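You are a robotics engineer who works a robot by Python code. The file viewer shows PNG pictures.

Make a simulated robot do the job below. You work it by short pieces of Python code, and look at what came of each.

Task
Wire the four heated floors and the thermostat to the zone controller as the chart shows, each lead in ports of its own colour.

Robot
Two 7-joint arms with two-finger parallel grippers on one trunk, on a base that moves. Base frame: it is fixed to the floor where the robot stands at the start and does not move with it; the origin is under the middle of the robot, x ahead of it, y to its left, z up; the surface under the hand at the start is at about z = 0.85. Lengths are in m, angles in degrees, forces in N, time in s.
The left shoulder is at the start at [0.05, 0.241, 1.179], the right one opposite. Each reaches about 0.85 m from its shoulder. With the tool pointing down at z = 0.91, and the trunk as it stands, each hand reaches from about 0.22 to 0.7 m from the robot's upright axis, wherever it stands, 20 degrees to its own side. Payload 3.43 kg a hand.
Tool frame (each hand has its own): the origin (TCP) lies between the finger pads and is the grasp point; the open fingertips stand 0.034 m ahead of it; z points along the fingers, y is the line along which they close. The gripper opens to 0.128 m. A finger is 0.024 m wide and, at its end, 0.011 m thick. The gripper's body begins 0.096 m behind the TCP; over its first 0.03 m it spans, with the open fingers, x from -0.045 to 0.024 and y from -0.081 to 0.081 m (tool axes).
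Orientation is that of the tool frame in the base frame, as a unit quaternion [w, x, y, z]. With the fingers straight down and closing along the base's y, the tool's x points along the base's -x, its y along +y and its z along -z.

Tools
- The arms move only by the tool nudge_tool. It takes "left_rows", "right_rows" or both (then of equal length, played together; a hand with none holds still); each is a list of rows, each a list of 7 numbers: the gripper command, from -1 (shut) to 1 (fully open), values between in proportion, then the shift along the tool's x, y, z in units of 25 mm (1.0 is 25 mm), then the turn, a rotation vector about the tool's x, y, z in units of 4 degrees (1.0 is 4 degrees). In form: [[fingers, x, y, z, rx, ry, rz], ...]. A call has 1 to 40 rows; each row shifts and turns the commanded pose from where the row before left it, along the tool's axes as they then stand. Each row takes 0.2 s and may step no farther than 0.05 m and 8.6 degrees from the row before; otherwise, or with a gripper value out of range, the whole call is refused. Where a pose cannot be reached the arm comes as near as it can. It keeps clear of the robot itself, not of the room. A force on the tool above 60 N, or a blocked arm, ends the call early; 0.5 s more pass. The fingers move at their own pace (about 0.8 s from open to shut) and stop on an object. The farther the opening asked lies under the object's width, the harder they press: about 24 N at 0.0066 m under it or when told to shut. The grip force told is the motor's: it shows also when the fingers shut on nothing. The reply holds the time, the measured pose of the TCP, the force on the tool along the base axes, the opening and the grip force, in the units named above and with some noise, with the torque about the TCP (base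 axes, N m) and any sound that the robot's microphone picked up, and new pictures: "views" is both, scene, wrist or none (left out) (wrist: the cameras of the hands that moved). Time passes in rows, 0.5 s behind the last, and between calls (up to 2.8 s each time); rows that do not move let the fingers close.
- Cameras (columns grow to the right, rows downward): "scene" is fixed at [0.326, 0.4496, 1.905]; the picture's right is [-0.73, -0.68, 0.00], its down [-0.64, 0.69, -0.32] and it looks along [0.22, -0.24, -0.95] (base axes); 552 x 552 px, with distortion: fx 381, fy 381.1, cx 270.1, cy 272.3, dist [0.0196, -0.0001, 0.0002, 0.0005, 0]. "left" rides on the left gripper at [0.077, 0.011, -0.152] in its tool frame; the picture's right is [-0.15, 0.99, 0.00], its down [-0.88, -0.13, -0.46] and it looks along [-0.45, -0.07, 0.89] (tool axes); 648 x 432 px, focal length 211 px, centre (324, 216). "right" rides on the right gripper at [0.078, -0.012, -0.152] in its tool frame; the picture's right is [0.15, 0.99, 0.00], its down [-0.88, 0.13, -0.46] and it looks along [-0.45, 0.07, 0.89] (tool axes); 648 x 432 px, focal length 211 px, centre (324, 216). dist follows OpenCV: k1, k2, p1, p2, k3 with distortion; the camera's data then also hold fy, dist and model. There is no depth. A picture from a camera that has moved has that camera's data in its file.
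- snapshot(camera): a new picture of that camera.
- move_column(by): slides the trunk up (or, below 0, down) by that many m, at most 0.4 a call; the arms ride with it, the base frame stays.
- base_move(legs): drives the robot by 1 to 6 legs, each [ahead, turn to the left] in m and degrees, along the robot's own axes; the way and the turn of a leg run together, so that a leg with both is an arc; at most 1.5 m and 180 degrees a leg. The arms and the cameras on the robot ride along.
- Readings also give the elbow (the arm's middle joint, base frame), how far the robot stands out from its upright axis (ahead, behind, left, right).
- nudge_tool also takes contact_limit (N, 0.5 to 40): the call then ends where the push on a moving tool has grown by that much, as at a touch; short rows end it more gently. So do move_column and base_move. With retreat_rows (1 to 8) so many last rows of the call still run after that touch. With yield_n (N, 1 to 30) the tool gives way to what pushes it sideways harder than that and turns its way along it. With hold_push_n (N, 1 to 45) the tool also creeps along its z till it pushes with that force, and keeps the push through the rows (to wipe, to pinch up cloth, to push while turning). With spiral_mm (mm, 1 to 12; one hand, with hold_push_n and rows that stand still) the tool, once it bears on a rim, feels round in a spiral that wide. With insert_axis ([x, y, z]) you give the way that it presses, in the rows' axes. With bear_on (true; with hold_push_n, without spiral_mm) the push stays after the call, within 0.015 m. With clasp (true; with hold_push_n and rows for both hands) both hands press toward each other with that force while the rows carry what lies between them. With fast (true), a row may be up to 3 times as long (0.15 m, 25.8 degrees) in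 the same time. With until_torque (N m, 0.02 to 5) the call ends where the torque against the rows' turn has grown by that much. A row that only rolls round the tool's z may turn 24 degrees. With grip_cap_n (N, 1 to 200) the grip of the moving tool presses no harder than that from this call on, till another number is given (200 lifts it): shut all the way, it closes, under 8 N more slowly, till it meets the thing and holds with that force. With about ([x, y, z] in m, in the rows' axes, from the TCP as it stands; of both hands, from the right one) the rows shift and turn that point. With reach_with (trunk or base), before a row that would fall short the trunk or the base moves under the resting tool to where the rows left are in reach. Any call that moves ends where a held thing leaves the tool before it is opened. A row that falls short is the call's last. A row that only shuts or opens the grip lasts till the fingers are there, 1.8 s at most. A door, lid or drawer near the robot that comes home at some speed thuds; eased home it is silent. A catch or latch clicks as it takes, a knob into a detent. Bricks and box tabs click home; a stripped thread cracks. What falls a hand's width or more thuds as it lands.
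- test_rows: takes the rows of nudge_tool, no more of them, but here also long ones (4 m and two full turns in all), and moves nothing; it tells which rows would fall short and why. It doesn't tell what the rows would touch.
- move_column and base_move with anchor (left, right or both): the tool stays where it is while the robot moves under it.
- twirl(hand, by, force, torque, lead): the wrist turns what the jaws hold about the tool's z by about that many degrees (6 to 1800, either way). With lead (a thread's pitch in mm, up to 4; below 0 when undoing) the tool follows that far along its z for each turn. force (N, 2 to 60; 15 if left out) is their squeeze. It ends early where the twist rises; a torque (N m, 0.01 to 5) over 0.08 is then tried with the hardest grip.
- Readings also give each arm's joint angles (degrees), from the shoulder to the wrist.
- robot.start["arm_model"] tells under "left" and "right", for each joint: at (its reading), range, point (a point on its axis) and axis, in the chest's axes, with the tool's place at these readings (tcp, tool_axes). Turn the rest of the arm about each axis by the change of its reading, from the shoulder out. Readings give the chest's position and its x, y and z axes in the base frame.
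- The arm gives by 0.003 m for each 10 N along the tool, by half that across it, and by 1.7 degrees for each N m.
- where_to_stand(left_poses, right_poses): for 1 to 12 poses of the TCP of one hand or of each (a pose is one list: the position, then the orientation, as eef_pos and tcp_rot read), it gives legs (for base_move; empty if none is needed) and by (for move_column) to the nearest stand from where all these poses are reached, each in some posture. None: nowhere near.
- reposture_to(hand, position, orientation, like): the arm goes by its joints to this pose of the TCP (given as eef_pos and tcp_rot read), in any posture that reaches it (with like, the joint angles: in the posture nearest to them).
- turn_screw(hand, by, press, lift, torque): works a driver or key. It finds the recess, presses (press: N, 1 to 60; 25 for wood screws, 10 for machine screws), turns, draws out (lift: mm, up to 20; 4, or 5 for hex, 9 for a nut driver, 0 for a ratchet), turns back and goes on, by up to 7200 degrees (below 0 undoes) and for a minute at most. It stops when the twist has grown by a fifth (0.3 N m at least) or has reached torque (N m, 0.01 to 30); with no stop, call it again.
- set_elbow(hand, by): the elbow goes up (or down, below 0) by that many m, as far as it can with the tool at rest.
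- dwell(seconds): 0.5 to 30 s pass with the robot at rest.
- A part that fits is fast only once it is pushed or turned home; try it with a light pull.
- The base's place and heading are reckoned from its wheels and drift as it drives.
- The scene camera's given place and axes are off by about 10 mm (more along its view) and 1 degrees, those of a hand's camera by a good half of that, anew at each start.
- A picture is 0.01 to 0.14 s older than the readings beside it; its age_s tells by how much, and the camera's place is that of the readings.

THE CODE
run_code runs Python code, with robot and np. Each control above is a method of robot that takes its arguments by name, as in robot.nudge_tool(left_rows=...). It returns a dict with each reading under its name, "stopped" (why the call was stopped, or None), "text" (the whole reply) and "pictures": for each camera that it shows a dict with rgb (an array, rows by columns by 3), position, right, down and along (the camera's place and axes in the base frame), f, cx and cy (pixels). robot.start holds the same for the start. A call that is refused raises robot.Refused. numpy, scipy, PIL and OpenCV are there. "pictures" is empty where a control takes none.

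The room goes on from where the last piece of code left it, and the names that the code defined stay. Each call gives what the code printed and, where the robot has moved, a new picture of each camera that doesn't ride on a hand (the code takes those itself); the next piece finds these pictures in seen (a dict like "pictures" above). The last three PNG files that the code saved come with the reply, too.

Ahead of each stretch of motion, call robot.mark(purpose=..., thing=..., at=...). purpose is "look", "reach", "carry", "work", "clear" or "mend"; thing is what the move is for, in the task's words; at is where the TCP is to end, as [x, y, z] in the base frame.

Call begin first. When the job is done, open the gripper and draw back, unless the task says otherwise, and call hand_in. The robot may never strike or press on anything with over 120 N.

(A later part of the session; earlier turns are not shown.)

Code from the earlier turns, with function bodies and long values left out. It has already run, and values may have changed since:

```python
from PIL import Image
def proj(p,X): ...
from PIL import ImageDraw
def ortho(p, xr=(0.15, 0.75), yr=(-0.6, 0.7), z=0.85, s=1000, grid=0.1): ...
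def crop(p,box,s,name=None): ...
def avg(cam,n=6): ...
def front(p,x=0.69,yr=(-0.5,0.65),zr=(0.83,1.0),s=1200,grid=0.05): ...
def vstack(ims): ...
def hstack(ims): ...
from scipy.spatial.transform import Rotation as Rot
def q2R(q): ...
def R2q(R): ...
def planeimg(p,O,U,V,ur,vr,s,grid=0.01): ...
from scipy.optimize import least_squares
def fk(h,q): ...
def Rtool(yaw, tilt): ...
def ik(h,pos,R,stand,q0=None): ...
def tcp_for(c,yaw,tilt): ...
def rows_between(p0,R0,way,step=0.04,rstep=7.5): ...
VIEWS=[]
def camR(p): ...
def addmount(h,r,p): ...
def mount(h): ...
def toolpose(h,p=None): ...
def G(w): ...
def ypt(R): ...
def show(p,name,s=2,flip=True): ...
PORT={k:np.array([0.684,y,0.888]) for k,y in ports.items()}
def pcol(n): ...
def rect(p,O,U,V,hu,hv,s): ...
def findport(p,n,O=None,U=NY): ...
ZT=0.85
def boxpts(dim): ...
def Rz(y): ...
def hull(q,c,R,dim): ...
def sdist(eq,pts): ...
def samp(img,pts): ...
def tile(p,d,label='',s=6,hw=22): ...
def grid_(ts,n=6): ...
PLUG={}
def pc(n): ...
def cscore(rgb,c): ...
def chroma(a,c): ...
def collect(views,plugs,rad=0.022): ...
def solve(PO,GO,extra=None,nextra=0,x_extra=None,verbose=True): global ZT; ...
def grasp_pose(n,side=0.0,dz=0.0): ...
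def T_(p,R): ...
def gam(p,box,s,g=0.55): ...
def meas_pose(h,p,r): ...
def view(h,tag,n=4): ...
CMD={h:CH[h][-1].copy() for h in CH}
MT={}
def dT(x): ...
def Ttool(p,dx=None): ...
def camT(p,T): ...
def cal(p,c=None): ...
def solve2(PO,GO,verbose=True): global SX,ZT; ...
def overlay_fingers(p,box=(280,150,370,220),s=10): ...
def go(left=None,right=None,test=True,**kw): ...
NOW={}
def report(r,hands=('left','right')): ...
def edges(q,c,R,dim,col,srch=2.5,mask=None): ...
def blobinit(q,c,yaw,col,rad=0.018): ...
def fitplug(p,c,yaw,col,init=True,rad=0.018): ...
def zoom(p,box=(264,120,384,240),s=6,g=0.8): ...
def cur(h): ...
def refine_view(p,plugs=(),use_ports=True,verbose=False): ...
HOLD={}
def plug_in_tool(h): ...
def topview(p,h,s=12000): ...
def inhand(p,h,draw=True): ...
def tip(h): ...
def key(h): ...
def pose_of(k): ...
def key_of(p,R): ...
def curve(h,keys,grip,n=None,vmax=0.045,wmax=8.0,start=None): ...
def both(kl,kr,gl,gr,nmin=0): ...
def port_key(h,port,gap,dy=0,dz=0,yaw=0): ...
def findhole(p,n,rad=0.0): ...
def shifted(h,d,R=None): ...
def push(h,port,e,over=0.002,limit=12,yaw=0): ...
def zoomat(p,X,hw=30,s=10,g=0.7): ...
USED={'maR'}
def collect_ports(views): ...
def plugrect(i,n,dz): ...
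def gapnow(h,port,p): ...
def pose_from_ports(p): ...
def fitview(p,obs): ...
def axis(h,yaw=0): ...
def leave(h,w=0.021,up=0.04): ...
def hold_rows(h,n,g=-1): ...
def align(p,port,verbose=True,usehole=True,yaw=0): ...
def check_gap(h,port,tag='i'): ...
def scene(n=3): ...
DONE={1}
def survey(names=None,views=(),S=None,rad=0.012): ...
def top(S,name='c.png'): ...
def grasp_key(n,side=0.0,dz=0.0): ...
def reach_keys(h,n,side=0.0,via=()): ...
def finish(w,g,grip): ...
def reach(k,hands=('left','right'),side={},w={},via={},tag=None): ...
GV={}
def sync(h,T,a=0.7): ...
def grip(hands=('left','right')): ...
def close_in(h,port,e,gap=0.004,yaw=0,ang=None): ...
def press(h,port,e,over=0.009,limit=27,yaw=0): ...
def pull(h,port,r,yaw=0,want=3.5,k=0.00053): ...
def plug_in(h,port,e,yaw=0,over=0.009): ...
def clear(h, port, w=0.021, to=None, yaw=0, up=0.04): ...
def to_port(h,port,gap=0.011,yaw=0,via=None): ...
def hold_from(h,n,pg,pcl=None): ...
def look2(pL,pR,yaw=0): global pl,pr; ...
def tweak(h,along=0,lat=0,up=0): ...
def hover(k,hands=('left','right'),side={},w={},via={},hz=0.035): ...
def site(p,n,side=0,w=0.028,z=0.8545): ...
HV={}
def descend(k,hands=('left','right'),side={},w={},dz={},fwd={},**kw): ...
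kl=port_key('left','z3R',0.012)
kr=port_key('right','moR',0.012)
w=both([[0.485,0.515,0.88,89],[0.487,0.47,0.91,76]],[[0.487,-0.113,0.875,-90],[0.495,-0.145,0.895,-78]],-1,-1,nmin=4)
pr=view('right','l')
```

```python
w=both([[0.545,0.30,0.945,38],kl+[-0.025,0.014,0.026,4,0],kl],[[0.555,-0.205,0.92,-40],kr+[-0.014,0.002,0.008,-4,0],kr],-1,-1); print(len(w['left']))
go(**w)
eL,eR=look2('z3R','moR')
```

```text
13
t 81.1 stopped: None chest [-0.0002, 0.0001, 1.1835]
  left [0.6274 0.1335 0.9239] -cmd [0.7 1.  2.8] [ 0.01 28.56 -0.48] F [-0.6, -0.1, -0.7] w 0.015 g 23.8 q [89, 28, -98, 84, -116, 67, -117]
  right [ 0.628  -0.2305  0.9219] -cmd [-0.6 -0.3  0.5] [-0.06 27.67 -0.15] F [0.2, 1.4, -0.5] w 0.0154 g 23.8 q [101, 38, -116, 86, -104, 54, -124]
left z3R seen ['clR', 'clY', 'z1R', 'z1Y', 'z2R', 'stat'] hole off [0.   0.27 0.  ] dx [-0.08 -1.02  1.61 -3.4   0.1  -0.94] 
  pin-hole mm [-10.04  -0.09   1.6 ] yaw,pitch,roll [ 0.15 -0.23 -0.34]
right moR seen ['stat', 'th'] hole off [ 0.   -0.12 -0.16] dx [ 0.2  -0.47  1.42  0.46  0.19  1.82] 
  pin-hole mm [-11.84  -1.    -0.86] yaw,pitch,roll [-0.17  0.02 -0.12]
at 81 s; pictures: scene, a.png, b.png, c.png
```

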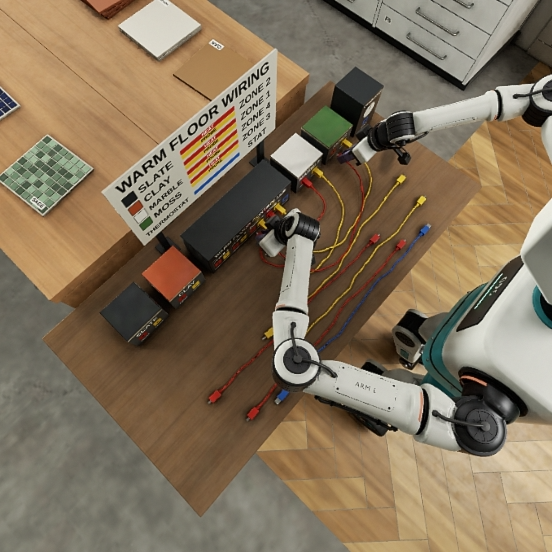

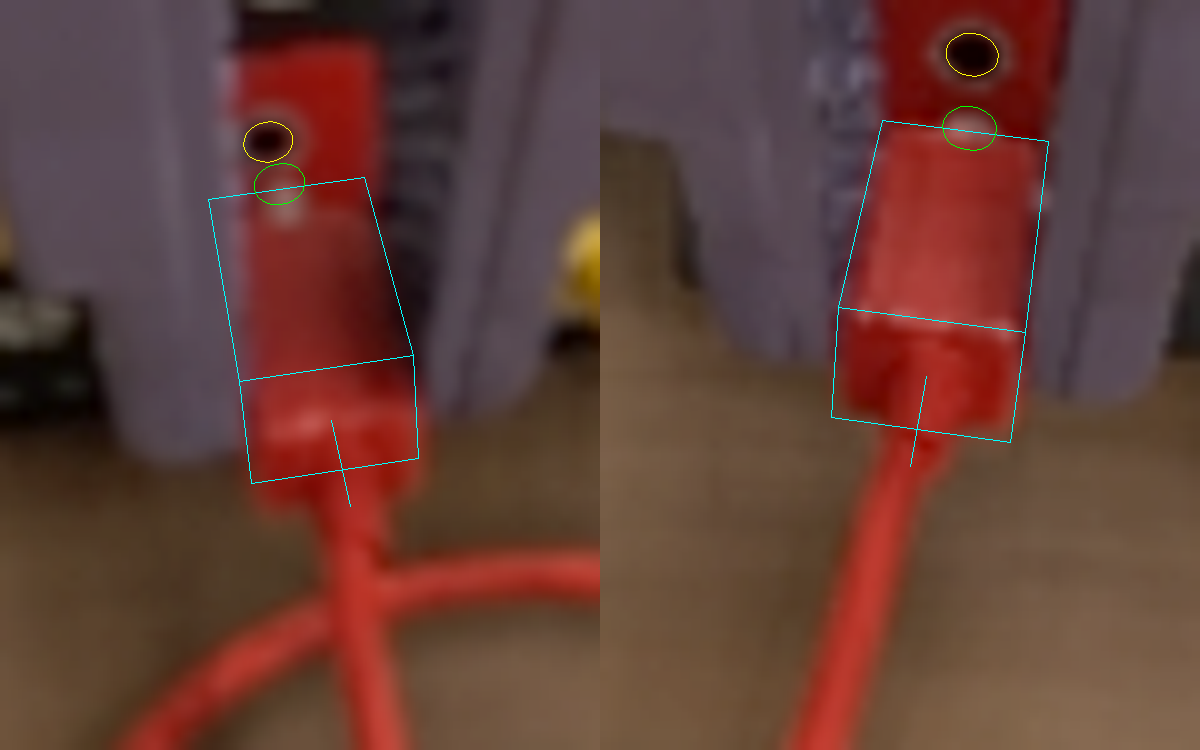

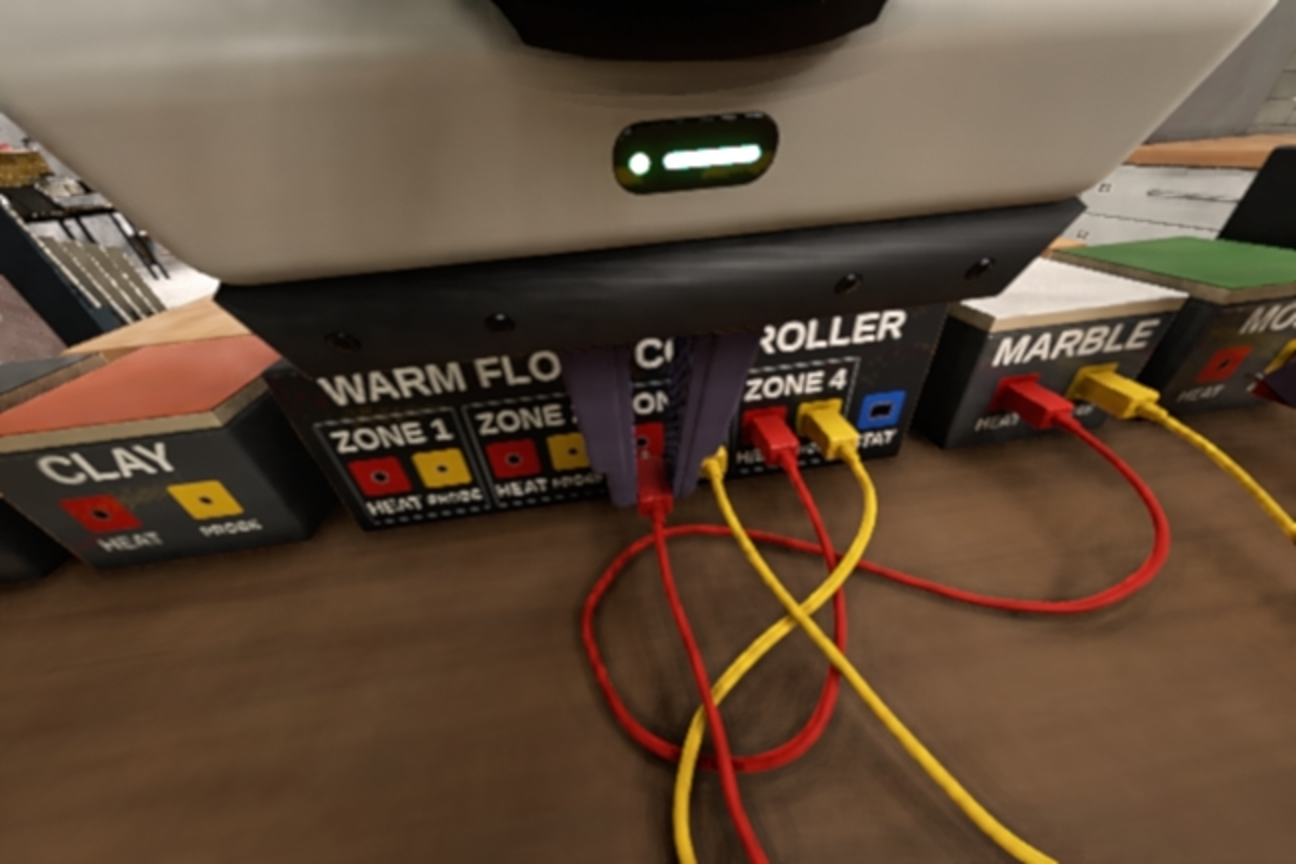

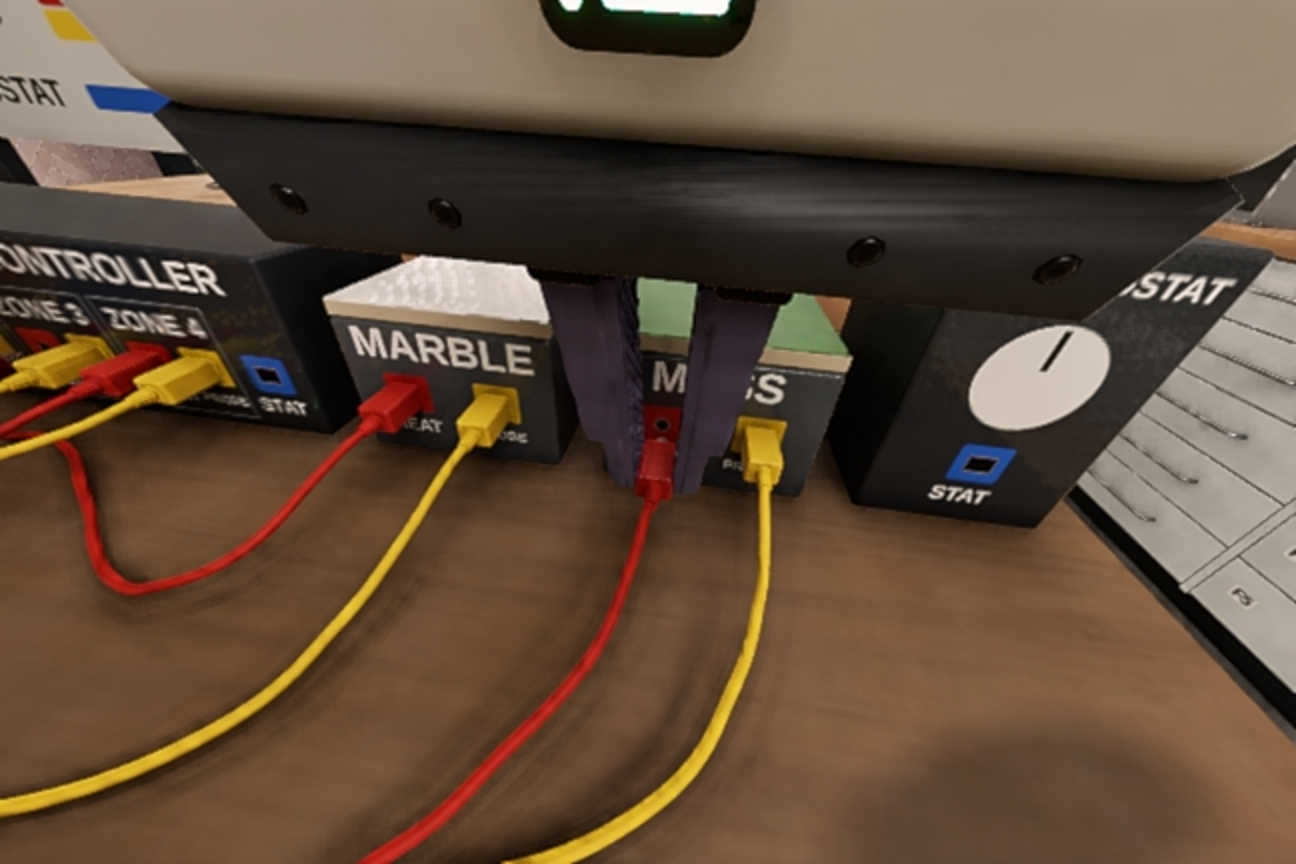

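```python
print([(i,p['hand'][0],p['tag']) for i,p in enumerate(VIEWS) if i>7])
def rearview(p,h,H=None,s=10000):
    # picture straightened about the hand's mid-plane, seen along the line of sight
    q=camT(p,MT[h]); O=np.array([0,0,0.034]); d=O-q['position']; d[1]=0; d/=np.linalg.norm(d); V=np.cross([0,1,0],d); V=V if V[0]>0 else -V
    im=planeimg(q,O,np.array([0,-1.,0]),V,(-0.014,0.014),(-0.024,0.026),s,grid=0.005); ImageDraw.Draw(im).text((100,480),f"{h} {p['tag']}",fill='white'); return im
L=[i for i,p in enumerate(VIEWS) if p['hand']=='left' and p['tag'] in('c','c1','p1b','p2','p')]
print(L)
g=lambda im:Image.fromarray((255*(np.array(im)/255.)**0.7).astype(np.uint8))
grid_([g(rearview(VIEWS[i],'left')) for i in L],4).save('a.png')
```

```text
[(8, 'l', 'g1'), (9, 'r', 'g1'), (10, 'l', 'c1'), (11, 'r', 'c1'), (12, 'l', 'p1'), (13, 'r', 'p1'), (14, 'r', 'i1'), (15, 'l', 'i1'), (16, 'r', 'i1b'), (17, 'r', 'i1c'), (18, 'r', 'i1d'), (19, 'r', 'i1e'), (20, 'l', 'p1b'), (21, 'r', 'r1'), (22, 'l', 'i'), (23, 'l', 'i'), (24, 'r', 'r1b'), (25, 'l', 'g2'), (26, 'r', 'g2'), (27, 'l', 'c'), (28, 'r', 'c'), (29, 'l', 'p2'), (30, 'l', 'p2b'), (31, 'l', 'q'), (32, 'l', 'i'), (33, 'l', 'i'), (34, 'l', 'i'), (35, 'r', 'w'), (36, 'r', 'p'), (37, 'r', 'i'), (38, 'r', 'i'), (39, 'l', 'w'), (40, 'r', 'w'), (41, 'l', 'g3'), (42, 'r', 'g3'), (43, 'l', 'c'), (44, 'r', 'c'), (45, 'l', 'p'), (46, 'r', 'p'), (47, 'l', 'i'), (48, 'l', 'i'), (49, 'r', 'p'), (50, 'r', 'p'), (51, 'r', 'i'), (52, 'r', 'i'), (53, 'l', 'w'), (54, 'l', 'h4'), (55, 'r', 'h4'), (56, 'l', 'g4'), (57, 'r', 'g4'), (58, 'l', 'c'), (59, 'r', 'c'), (60, 'r', 'l'), (61, 'l', 'p'), (62, 'r', 'p')]
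[10, 20, 27, 29, 43, 45, 58, 61]
at 81 s; pictures: a.png
```

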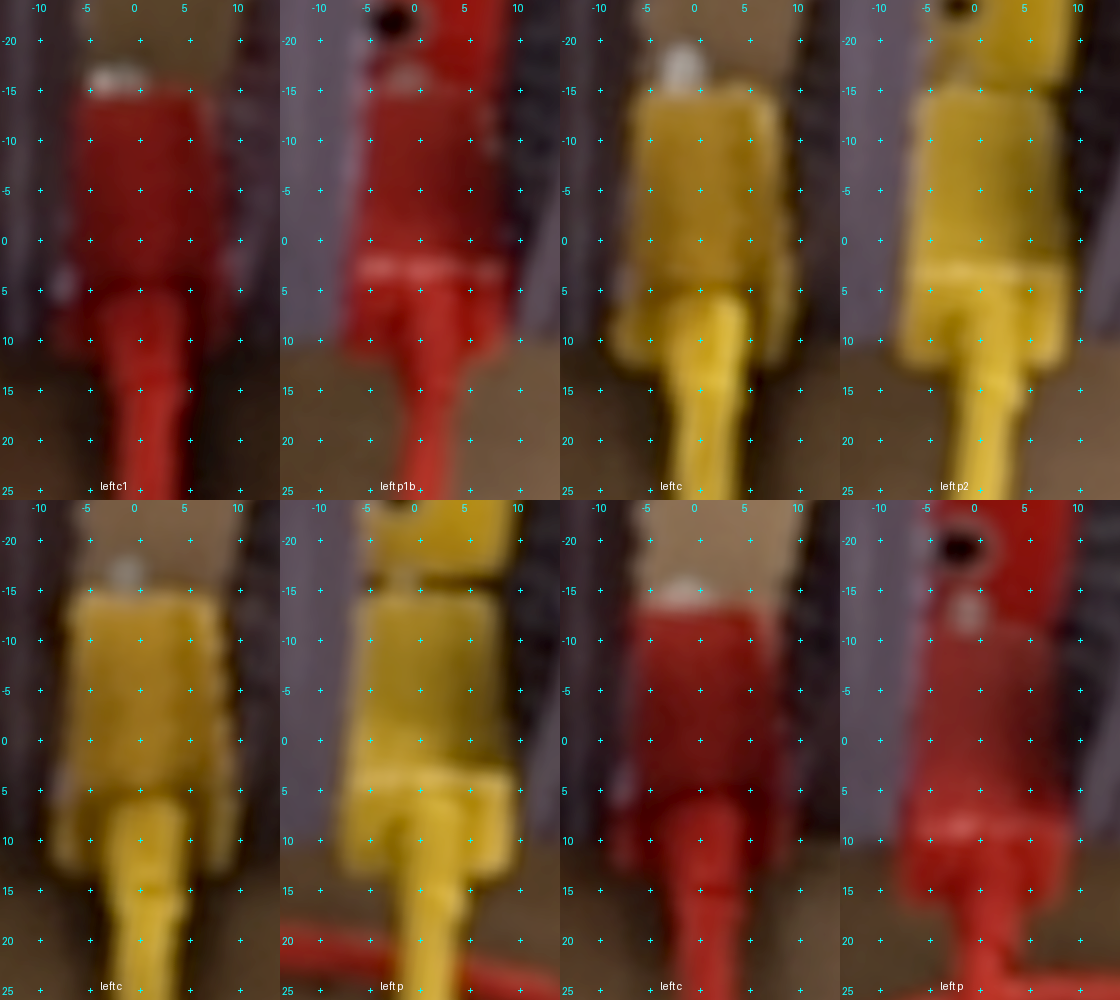

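```python
pr=view('right','p'); print(np.abs(pr['rgb'].astype(float)-VIEWS[62]['rgb']).mean()); eR,_,I=align(pr,'moR')
eR[2]+=0.0002
ok=plug_in('right','moR',eR); print(ok); zoom(VIEWS[-1]).save('a.png')
```

```text
2.0974567996494438
right moR seen ['stat', 'th'] hole off [ 0.   -0.13 -0.16] dx [ 0.21 -0.46  1.41  0.49  0.19  1.85] 
  pin-hole mm [-11.85  -0.99  -0.85] yaw,pitch,roll [-0.17  0.02 -0.12]
t 83.0 stopped: None chest [-0.0032, -0.0, 1.1835]
  >> heard: snap
  right [ 0.6494 -0.2291  0.9227] -cmd [-9.5  0.1  0.7] [-0.24 26.35 -0.43] F [-18.7, -2.1, 4.0] w 0.0154 g 23.6 q [99, 34, -115, 78, -99, 54, -130]
  plug face - port mm [-0.94  0.2   0.55]
t 84.3 stopped: None chest [0.001, 0.0003, 1.1849]
  right [ 0.6481 -0.2294  0.9217] -cmd [ 1.  -0.2 -0.3] [-0.09 27.92 -0.27] F [5.2, -0.7, 0.1] w 0.0154 g 24.3 q [100, 35, -116, 81, -101, 52, -127]
  mean force [4.15, -1.06, -0.83]
  plug face - port mm [-0.84 -0.03  0.18]
True
at 84 s; pictures: scene, a.png
```

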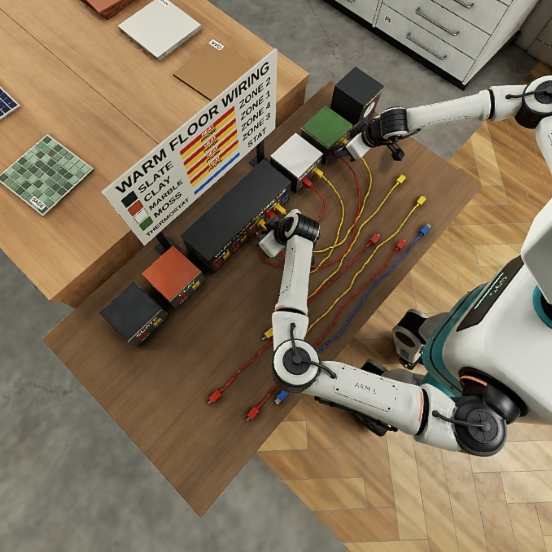

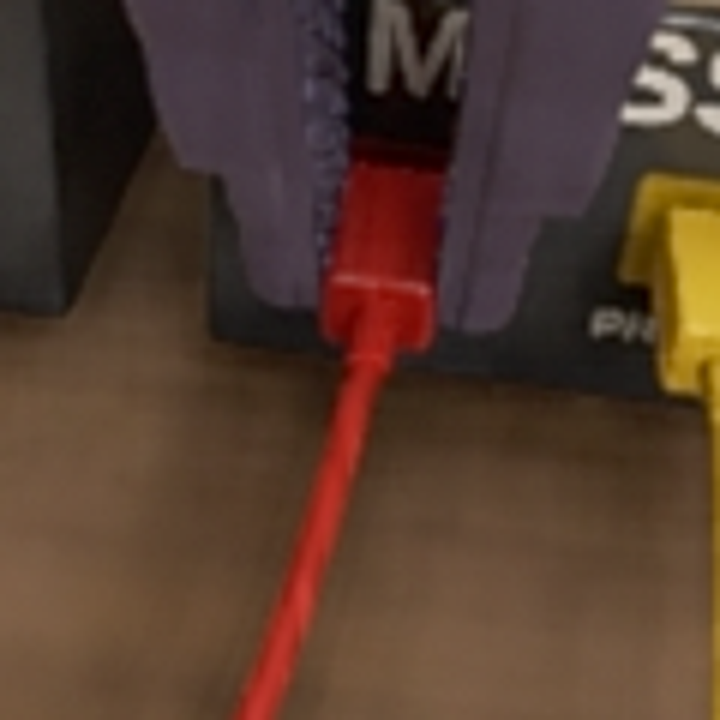

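```python
clear('right','moR',to=[-0.05,0.0,0.02,-8])
h='left'; cpos=MT[h][:3,3]; O=np.array([0,0,0.034]); d=O-cpos; d[1]=0; d/=np.linalg.norm(d); V=np.cross([0,1,0],d); V=V if V[0]>0 else -V
def perp(X):
    r=X-cpos; t=((O-cpos)@d)/(r@d); return (cpos+t*r-O)@V*1000
def feats(T):
    P=np.array([[23,0,2.75],[13.3,0,6.3],[-13.3,0,6.0],[-13.4,0,-6.3]])/1000
    return np.array([perp(T[:3,3]+T[:3,:3]@p) for p in P])
T0=plug_in_tool('left'); print('model',feats(T0))
seen_c=np.array([-16.5,-13.5,4.3,13.3]); seen_now=np.array([-15.7,-11.6,8.3,16.5])
def mv(x): return T0@T_(np.array([x[0],0,x[1]])/1000,Rot.from_euler('y',-x[2],degrees=True).as_matrix())
bias=seen_c-feats(T0); print('bias',bias); bias=bias-bias.mean()+0.3
def f(x): return np.r_[(feats(mv(x))+bias-seen_now)/np.array([.4,.7,.4,.4]),(x[1]-(-0.3+0.2*x[0]))/0.8]
s=least_squares(f,np.zeros(3)); print(s.x,s.fun)
pr=view('right','w'); fitview(pr,pose_from_ports(pr)); pl=view('left','p'); fitview(pl,pose_from_ports(pl))
Tw=Ttool(pl)@mv(s.x); q=cal(pr); u,v=proj(q,Tw[:3,3]); box=(int(u-40),int(v-30),int(u+40),int(v+30)); I=zoom(pr,box,12,0.7).rotate(180); D=ImageDraw.Draw(I)
U=lambda X:tuple((proj(q,Tw[:3,3]+Tw[:3,:3]@(np.array(X)/1000))-np.array(box[:2])+.5)*12)
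D.polygon([U(x) for x in([-13.7,8,6.5],[-13.7,-8,6.5],[-13.7,-8,-6.5],[-13.7,8,-6.5])],outline='cyan'); D.polygon([U(x) for x in([-13.7,-8,6.5],[13.7,-8,6.5],[13.7,-8,-6.5],[-13.7,-8,-6.5])],outline='cyan'); D.line([U([-24,0,0]),U([-13.7,0,0])],fill='lime'); D.line([U([13.7,0,0]),U([23,0,0])],fill='lime')
I.rotate(180).save('a.png')
```

```text
t 85.8 stopped: None chest [0.0005, 0.0004, 1.1809]
  right [ 0.5809 -0.2275  0.9782] -cmd [ 1.2 -0.5  0.9] [-8.05 28.1  -0.03] F [-0.6, -1.0, -0.5] w 0.0281 g 0.1 q [111, 41, -118, 100, -104, 63, -109]
model [-16.7536 -13.8509   3.7943  13.1282]
bias [0.2536 0.3509 0.5057 0.1718]
[-2.8844 -0.8369  5.2632] [ 0.1512 -0.1161  0.1924 -0.2614  0.05  ]
at 86 s; pictures: scene, a.png
```

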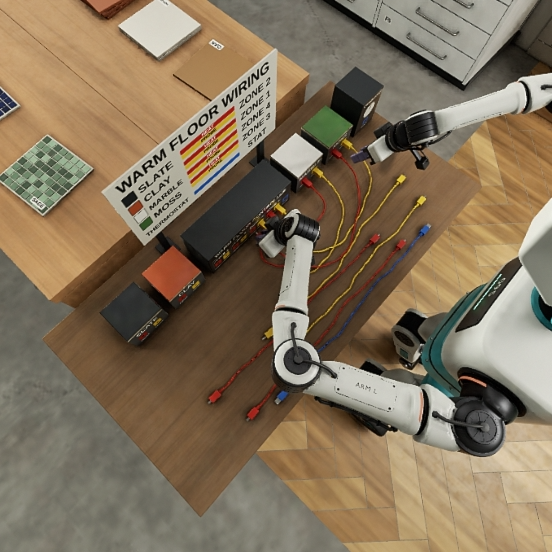

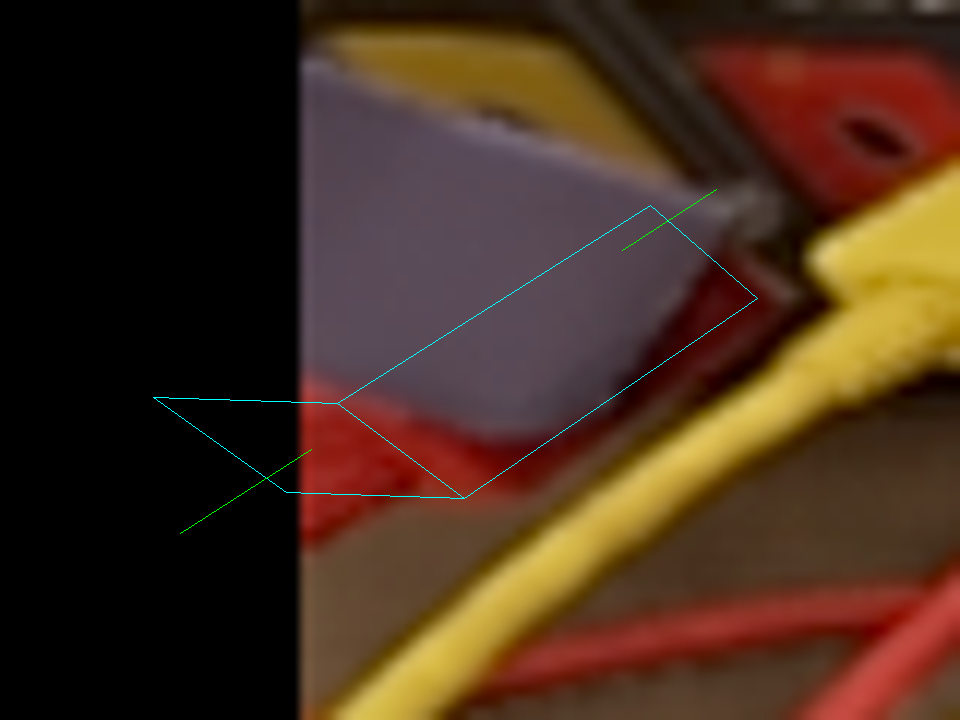

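```python
def px(x,y): return np.array([box[0]+(960-x)/12-.5,box[1]+(720-y)/12-.5])
corr=px(877,137)-proj(q,PORT['z3R']); print('hole residual',corr)
def f2(x):
    Tw=Ttool(pl)@mv(x); P=lambda X:proj(q,Tw[:3,3]+Tw[:3,:3]@(np.array(X)/1000))+corr
    a,b=P([-13,-7.7,-6.2]),P([13,-7.7,-6.2]); n=np.array([(b-a)[1],-(b-a)[0]])/np.linalg.norm(b-a)
    return np.r_[f(x)[:4],f(x)[4]*0.5,(px(530,485)-a)@n/0.4,(px(740,338)-a)@n/0.5,(px(790,300)-P([13.4,-7.7,-6.2]))/1.2,(px(490,505)-P([-13.4,-7.7,-6.2]))/1.2]
s2=least_squares(f2,s.x); print(s2.x,s2.fun.round(1))
```

```text
hole residual [0.343  0.4165]
[-0.2003 -3.4554  6.007 ] [ 0.8  0.3  0.7 -0.4 -1.9 -1.  -1.   0.  -0.3  1.7 -1. ]
at 86 s; pictures: none, as the robot has not moved
```

```python
I=zoom(pr,box,12,0.6).rotate(180); D=ImageDraw.Draw(I); Tw=Ttool(pl)@mv(s2.x); Tt=Ttool(pl)
U=lambda X,T=None:tuple((proj(q,(Tw if T is None else T)[:3,3]+(Tw if T is None else T)[:3,:3]@(np.array(X)/1000))+corr-np.array(box[:2])+.5)*12)
D.polygon([U(x) for x in([-13.7,8,6.5],[-13.7,-8,6.5],[-13.7,-8,-6.5],[-13.7,8,-6.5])],outline='cyan'); D.polygon([U(x) for x in([-13.7,-8,6.5],[13.7,-8,6.5],[13.7,-8,-6.5],[-13.7,-8,-6.5])],outline='cyan'); D.line([U([-24,0,0]),U([-13.7,0,0])],fill='lime'); D.line([U([13.7,0,0]),U([23,0,0])],fill='lime')
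for y in(-7.5,-18.5): D.line([U([12,y,0],Tt),U([12,y,34],Tt),U([-12,y,34],Tt),U([-12,y,0],Tt)],fill='white')
I.rotate(180).save('a.png'); zoom(pr,box,12,0.5).save('b.png')
```

```text
at 86 s; pictures: a.png, b.png
```

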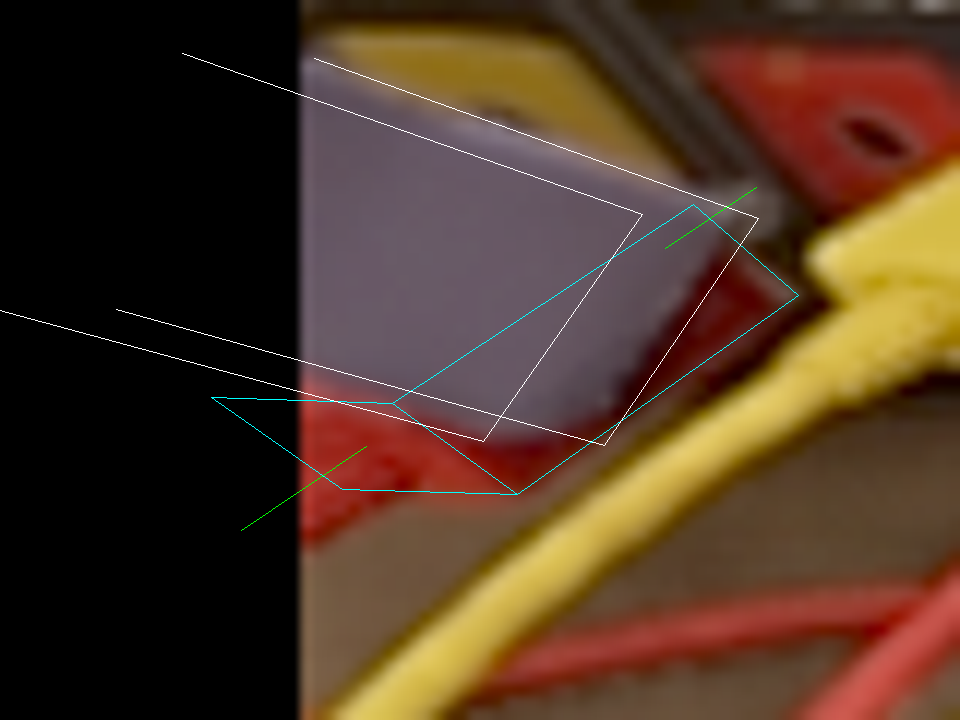

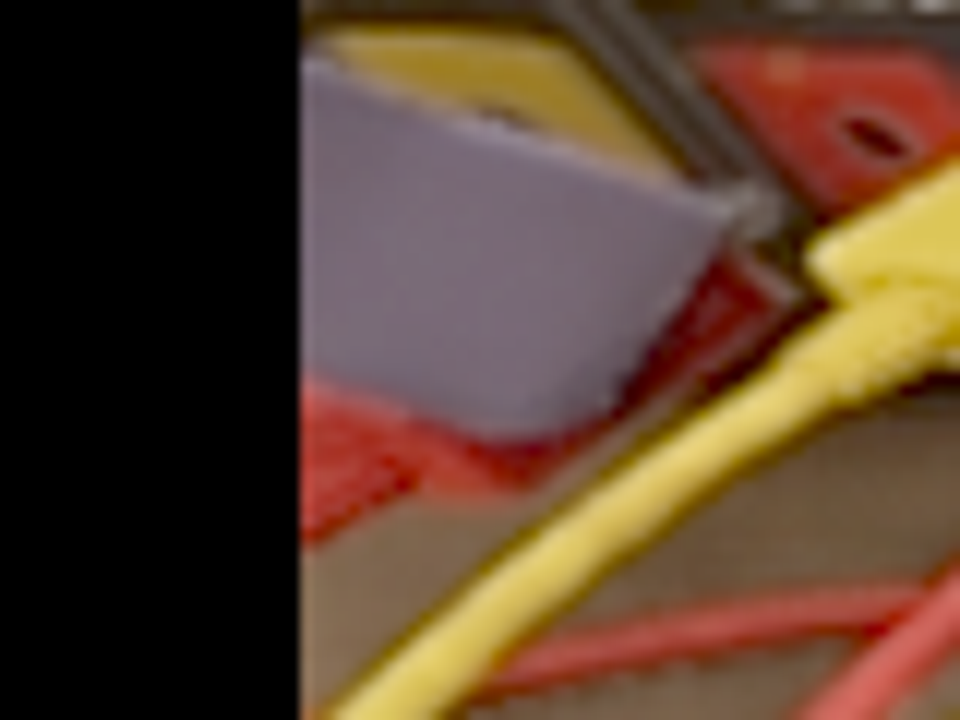

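```python
Tn=mv(np.array([-0.5,-3.2,6.0])); HOLD['left']['c']=Tn[:3,3].copy(); HOLD['left']['tilt']-=6.0
print(np.round(plug_in_tool('left')-Tn,4).max())
sync('left',Ttool(pl),1.0)
k=port_key('left','z3R',0.008); robot.mark(purpose='carry',thing='red plug to ZONE 3 HEAT',at=pose_of(k)[0].round(3).tolist())
go(left=curve('left',[k],-1,n=3))
pl=view('left','p'); eL,ang,I=align(pl,'z3R',usehole=False); hstack([I,g(rearview(pl,'left'))]).save('a.png')
```

```text
0.0
t 86.8 stopped: None chest [0.0004, 0.0002, 1.1813]
  left [0.634  0.1322 0.9258] -cmd [-0.9 -0.3 -0.1] [ 0.08 22.36 -0.03] F [-0.6, -1.1, 0.3] w 0.015 g 24.3 q [91, 24, -98, 75, -106, 69, -125]
left z3R seen ['clR', 'clY', 'z1R', 'z1Y', 'z2R', 'stat'] hole off [ 0.   -0.06 -0.1 ] dx [-0.1  -0.75  0.27 -0.44  0.01  0.16] 
  pin-hole mm [-8.32 -0.95 -0.25] yaw,pitch,roll [ 0.09 -0.04 -0.  ]
at 87 s; pictures: scene, a.png
```

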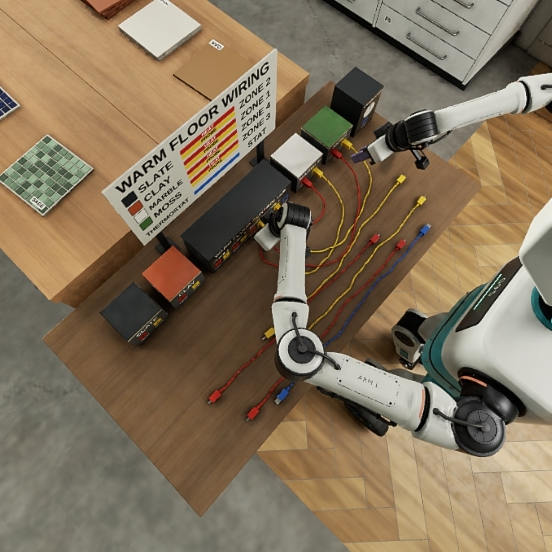

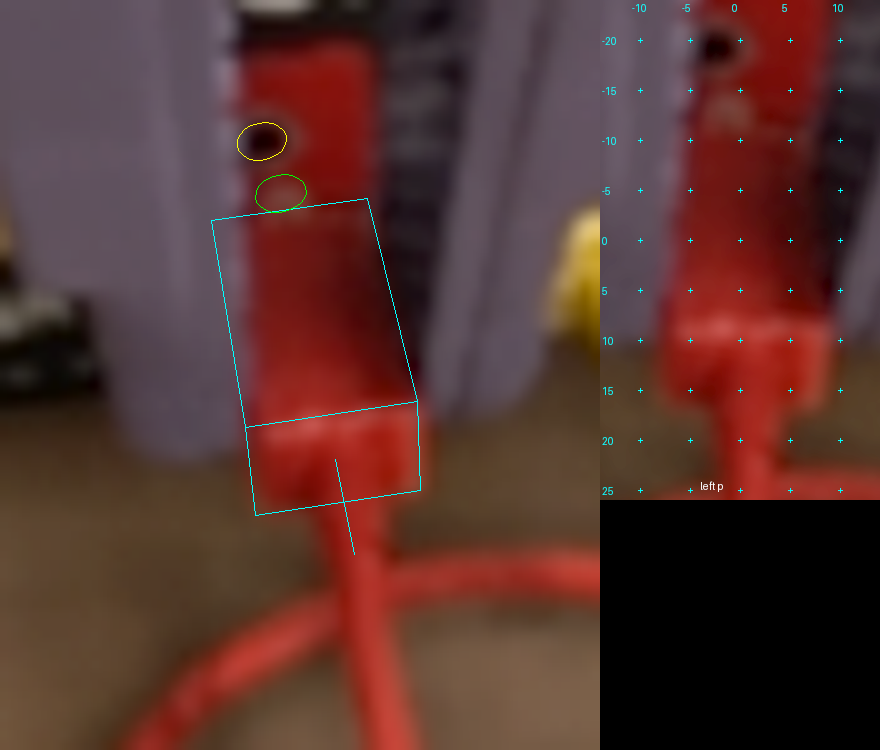

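```python
p,R=cur('left'); p1=p+np.array([-eL[0]-0.003,-eL[1],-eL[2]+0.0002]); p2=p1+[0.0085,0,0]
robot.mark(purpose='work',thing='press the plug home in ZONE 3 HEAT',at=(p1+[0.012,0,0]).round(3).tolist())
r=go(left=[(p1,R,-1,2),(p2,R,-1,4)],contact_limit=6)
g0,pl=check_gap('left','z3R'); hstack([zoom(pl),g(rearview(pl,'left'))]).save('a.png')
```

```text
t 88.3 stopped: None chest [-0.0001, -0.0014, 1.1798]
  left [0.645  0.1325 0.9272] -cmd [-3.7 -0.9  0.8] [ 0.04 21.8   0.44] F [-4.4, 0.9, 2.0] w 0.015 g 24.1 q [90, 22, -97, 70, -105, 70, -128]
  plug face - port mm [-6.9  -0.13  0.43]
at 88 s; pictures: scene, a.png
```

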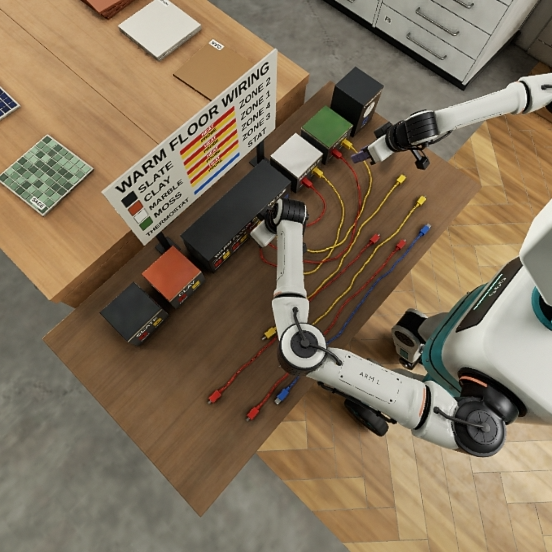

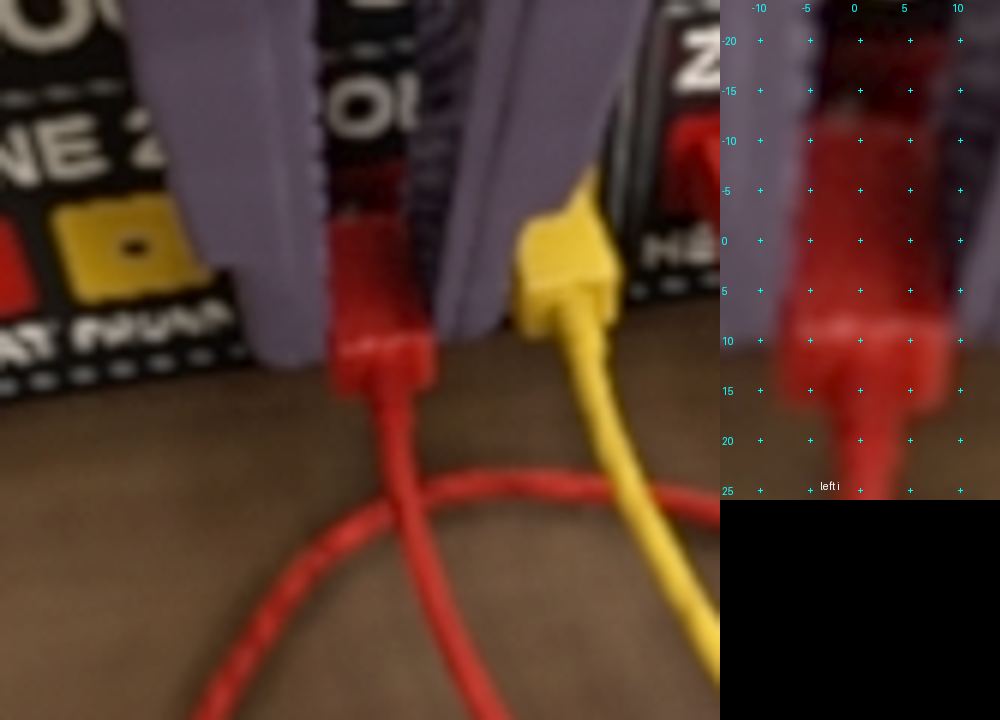

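```python
t=shifted('left',[0.005,0,0.0003]); r=go(left=[(*t,-1,3)],contact_limit=10)
g0,pl=check_gap('left','z3R'); hstack([zoom(pl),g(rearview(pl,'left'))]).save('a.png')
```

```text
t 89.2 stopped: None chest [-0.0018, 0.0012, 1.18]
  left [0.6487 0.1329 0.9282] -cmd [-5.  -0.5  1.6] [ 0.14 21.28  0.53] F [-10.2, 1.1, 2.5] w 0.015 g 23.9 q [90, 21, -97, 68, -104, 70, -129]
  plug face - port mm [-4.47 -0.14  0.6 ]
at 89 s; pictures: scene, a.png
```

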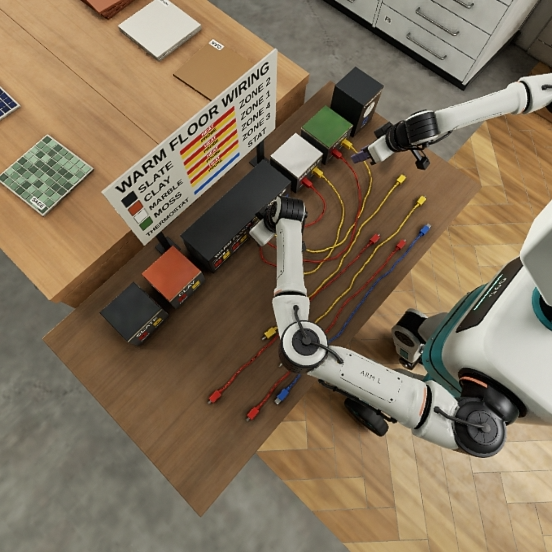

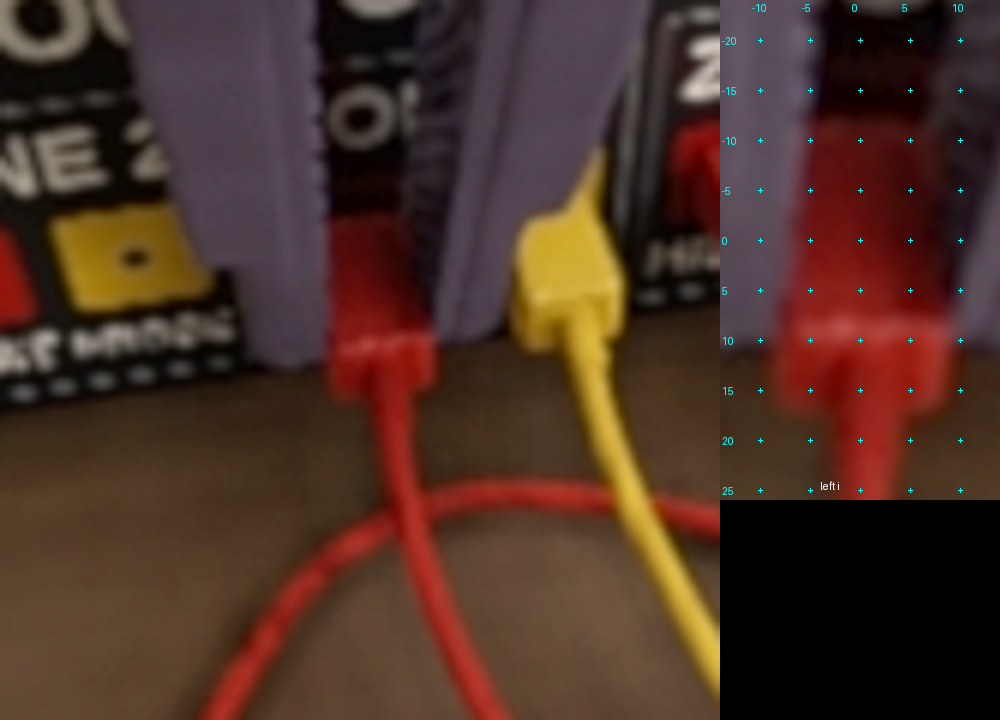

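```python
t=shifted('left',[0.008,0,0]); HOLD['left']['home']=NOW['left'][:3,3]+[0.004,0,0]; r=go(left=[(*t,-1,3),(*t,-1,1)],contact_limit=16)
g0,pl=check_gap('left','z3R')
if 'snap' in r['text'] and not r['stopped']:
    r=pull('left','z3R',r); g1,pl=check_gap('left','z3R'); USED.add('z3R')
hstack([zoom(pl),g(rearview(pl,'left'))]).save('a.png')
```

```text
t 90.2 stopped: None chest [-0.002, 0.0, 1.1796]
  >> heard: snap
  left [0.6536 0.1324 0.9281] -cmd [-8.1 -1.1  1.5] [ 0.17 20.78  0.67] F [-17.3, 1.9, 2.7] w 0.0149 g 23.8 q [90, 20, -97, 66, -103, 70, -131]
  plug face - port mm [ 0.2  -0.08  0.51]
t 91.5 stopped: None chest [0.0014, 0.0, 1.1806]
  left [0.6513 0.1317 0.9271] -cmd [ 0.6 -1.7  0.5] [ 0.05 22.38  0.31] F [5.1, -0.5, -2.2] w 0.0149 g 24.3 q [90, 22, -97, 69, -105, 69, -128]
  mean force [3.18, -0.82, -2.62]
  plug face - port mm [-0.02 -0.06  0.53]
at 92 s; pictures: scene, a.png
```

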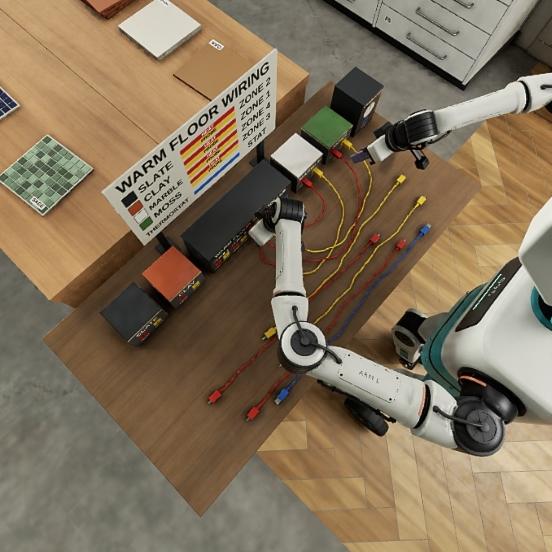

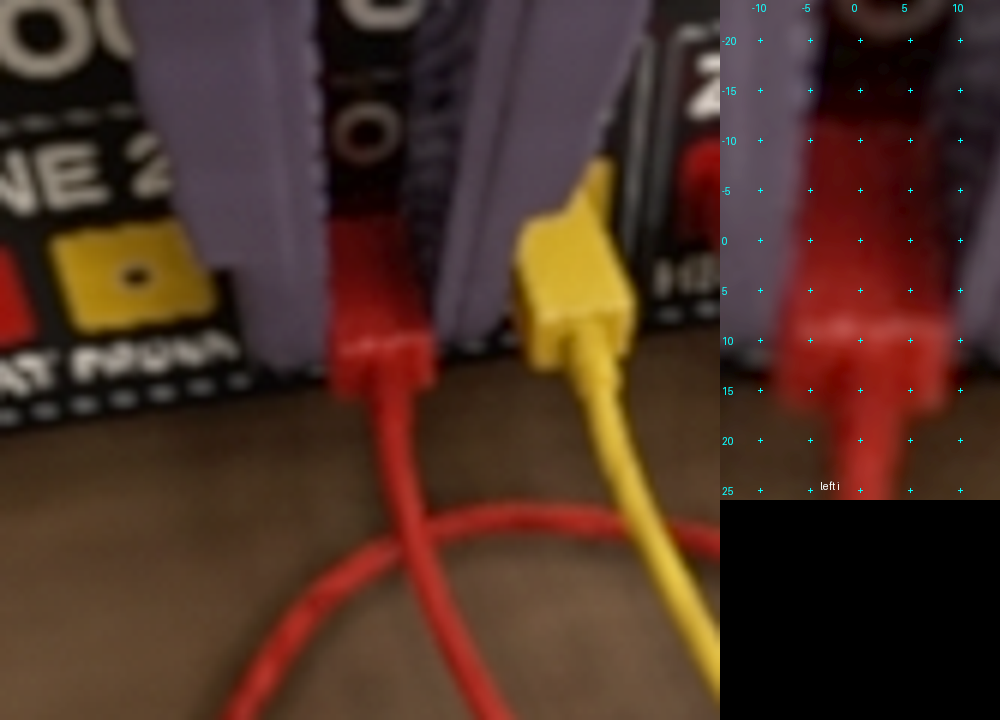

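```python
DONE.add(4); TIPH=0.8567-ZT
clear('left','z3R',to=[-0.045,0.07,0.025,12])
S,o=survey(); top(S)
def test(**W):
    print(robot.test_rows(**{h+'_rows':rows_between(CMD[h][:3,3],CMD[h][:3,:3],w) for h,w in W.items()})['text'])
for h,n,via in (('left','9L',[[0.44,0.33,0.97,52]]),('right','9R',[[0.44,-0.235,0.97,-50]])):
    ks,gk=reach_keys(h,n,0,via); test(**{h:finish(curve(h,ks,0),gk,0)})
```

```text
t 94.2 stopped: None chest [0.0008, -0.0008, 1.1799]
  left [0.5881 0.1999 0.9876] -cmd [-0.6 -0.2  0.3] [12.06 27.77  0.34] F [0.1, -0.1, 0.0] w 0.0279 g 0.0 q [98, 38, -98, 96, -111, 78, -107]
5L | scene [ 1.2 14.3] -4deg rms 0.43 cov 0.37
5R | scene [0.1 0.1] 1deg rms 0.28 cov 0.66
6L | scene [-0.3 -0. ] -1deg rms 0.25 cov 0.70
6R | scene [0.4 0.1] 1deg rms 0.36 cov 0.66
7L | scene -
7R | scene [-0.   0.8] -1deg rms 0.23 cov 0.68
8L | scene [-0.  -0.2] -0deg rms 0.30 cov 0.70
8R | scene [0.2 2.5] -0deg rms 0.30 cov 0.65
9L | scene -
9R | scene [0.3 4.1] 3deg rms 0.08 cov 0.49
every row is in reach
every row is in reach
at 94 s; pictures: scene, c.png
```

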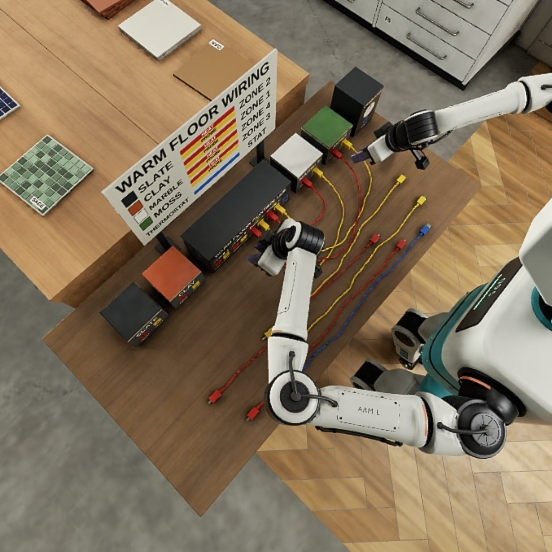

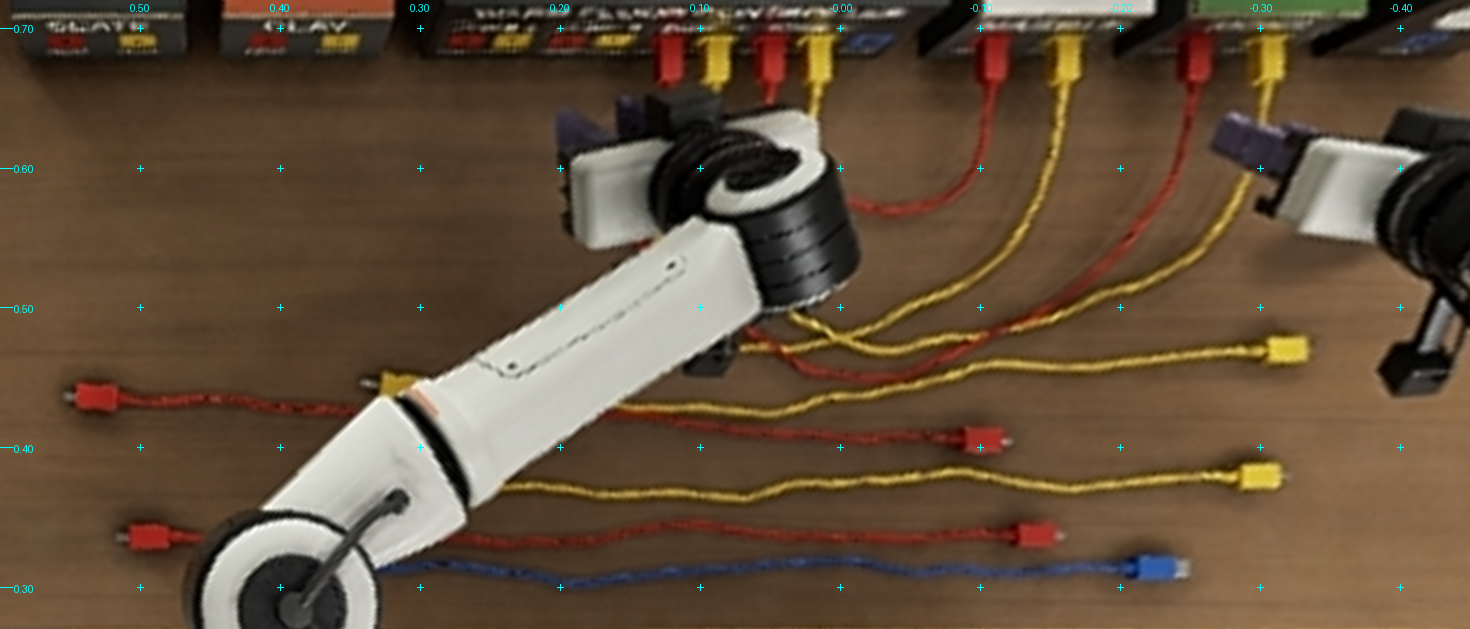

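```python
hover(9,via={'left':[[0.44,0.33,0.965,52]],'right':[[0.44,-0.23,0.965,-50]]},w={'left':0.025})
```

```text
t 98.0 stopped: None chest [0.0007, -0.0009, 1.1801]
  left [0.3099 0.3918 0.9233] -cmd [-1.2 -0.3  1.6] [91.6  27.76  0.18] F [0.3, 0.0, 0.4] w 0.025 g 0.1 q [93, 74, -104, 135, -110, 106, -28]
  right [ 0.3126 -0.2048  0.9207] -cmd [-1.8  1.6 -1. ] [-90.    28.18   0.1 ] F [0.1, -0.6, -0.3] w 0.0281 g 0.0 q [108, 26, -119, 128, -86, 92, 6]
9L | scene [ 0.3 -1.1] 1deg rms 0.24 cov 0.57 | left [-1.1 -1.2] 1deg rms 0.45 cov 0.70
9R | scene [0.6 8.2] 3deg rms 0.31 cov 0.39 | right [-0.9 -0.2] -1deg rms 0.35 cov 0.70
at 98 s; pictures: scene, a.png
```

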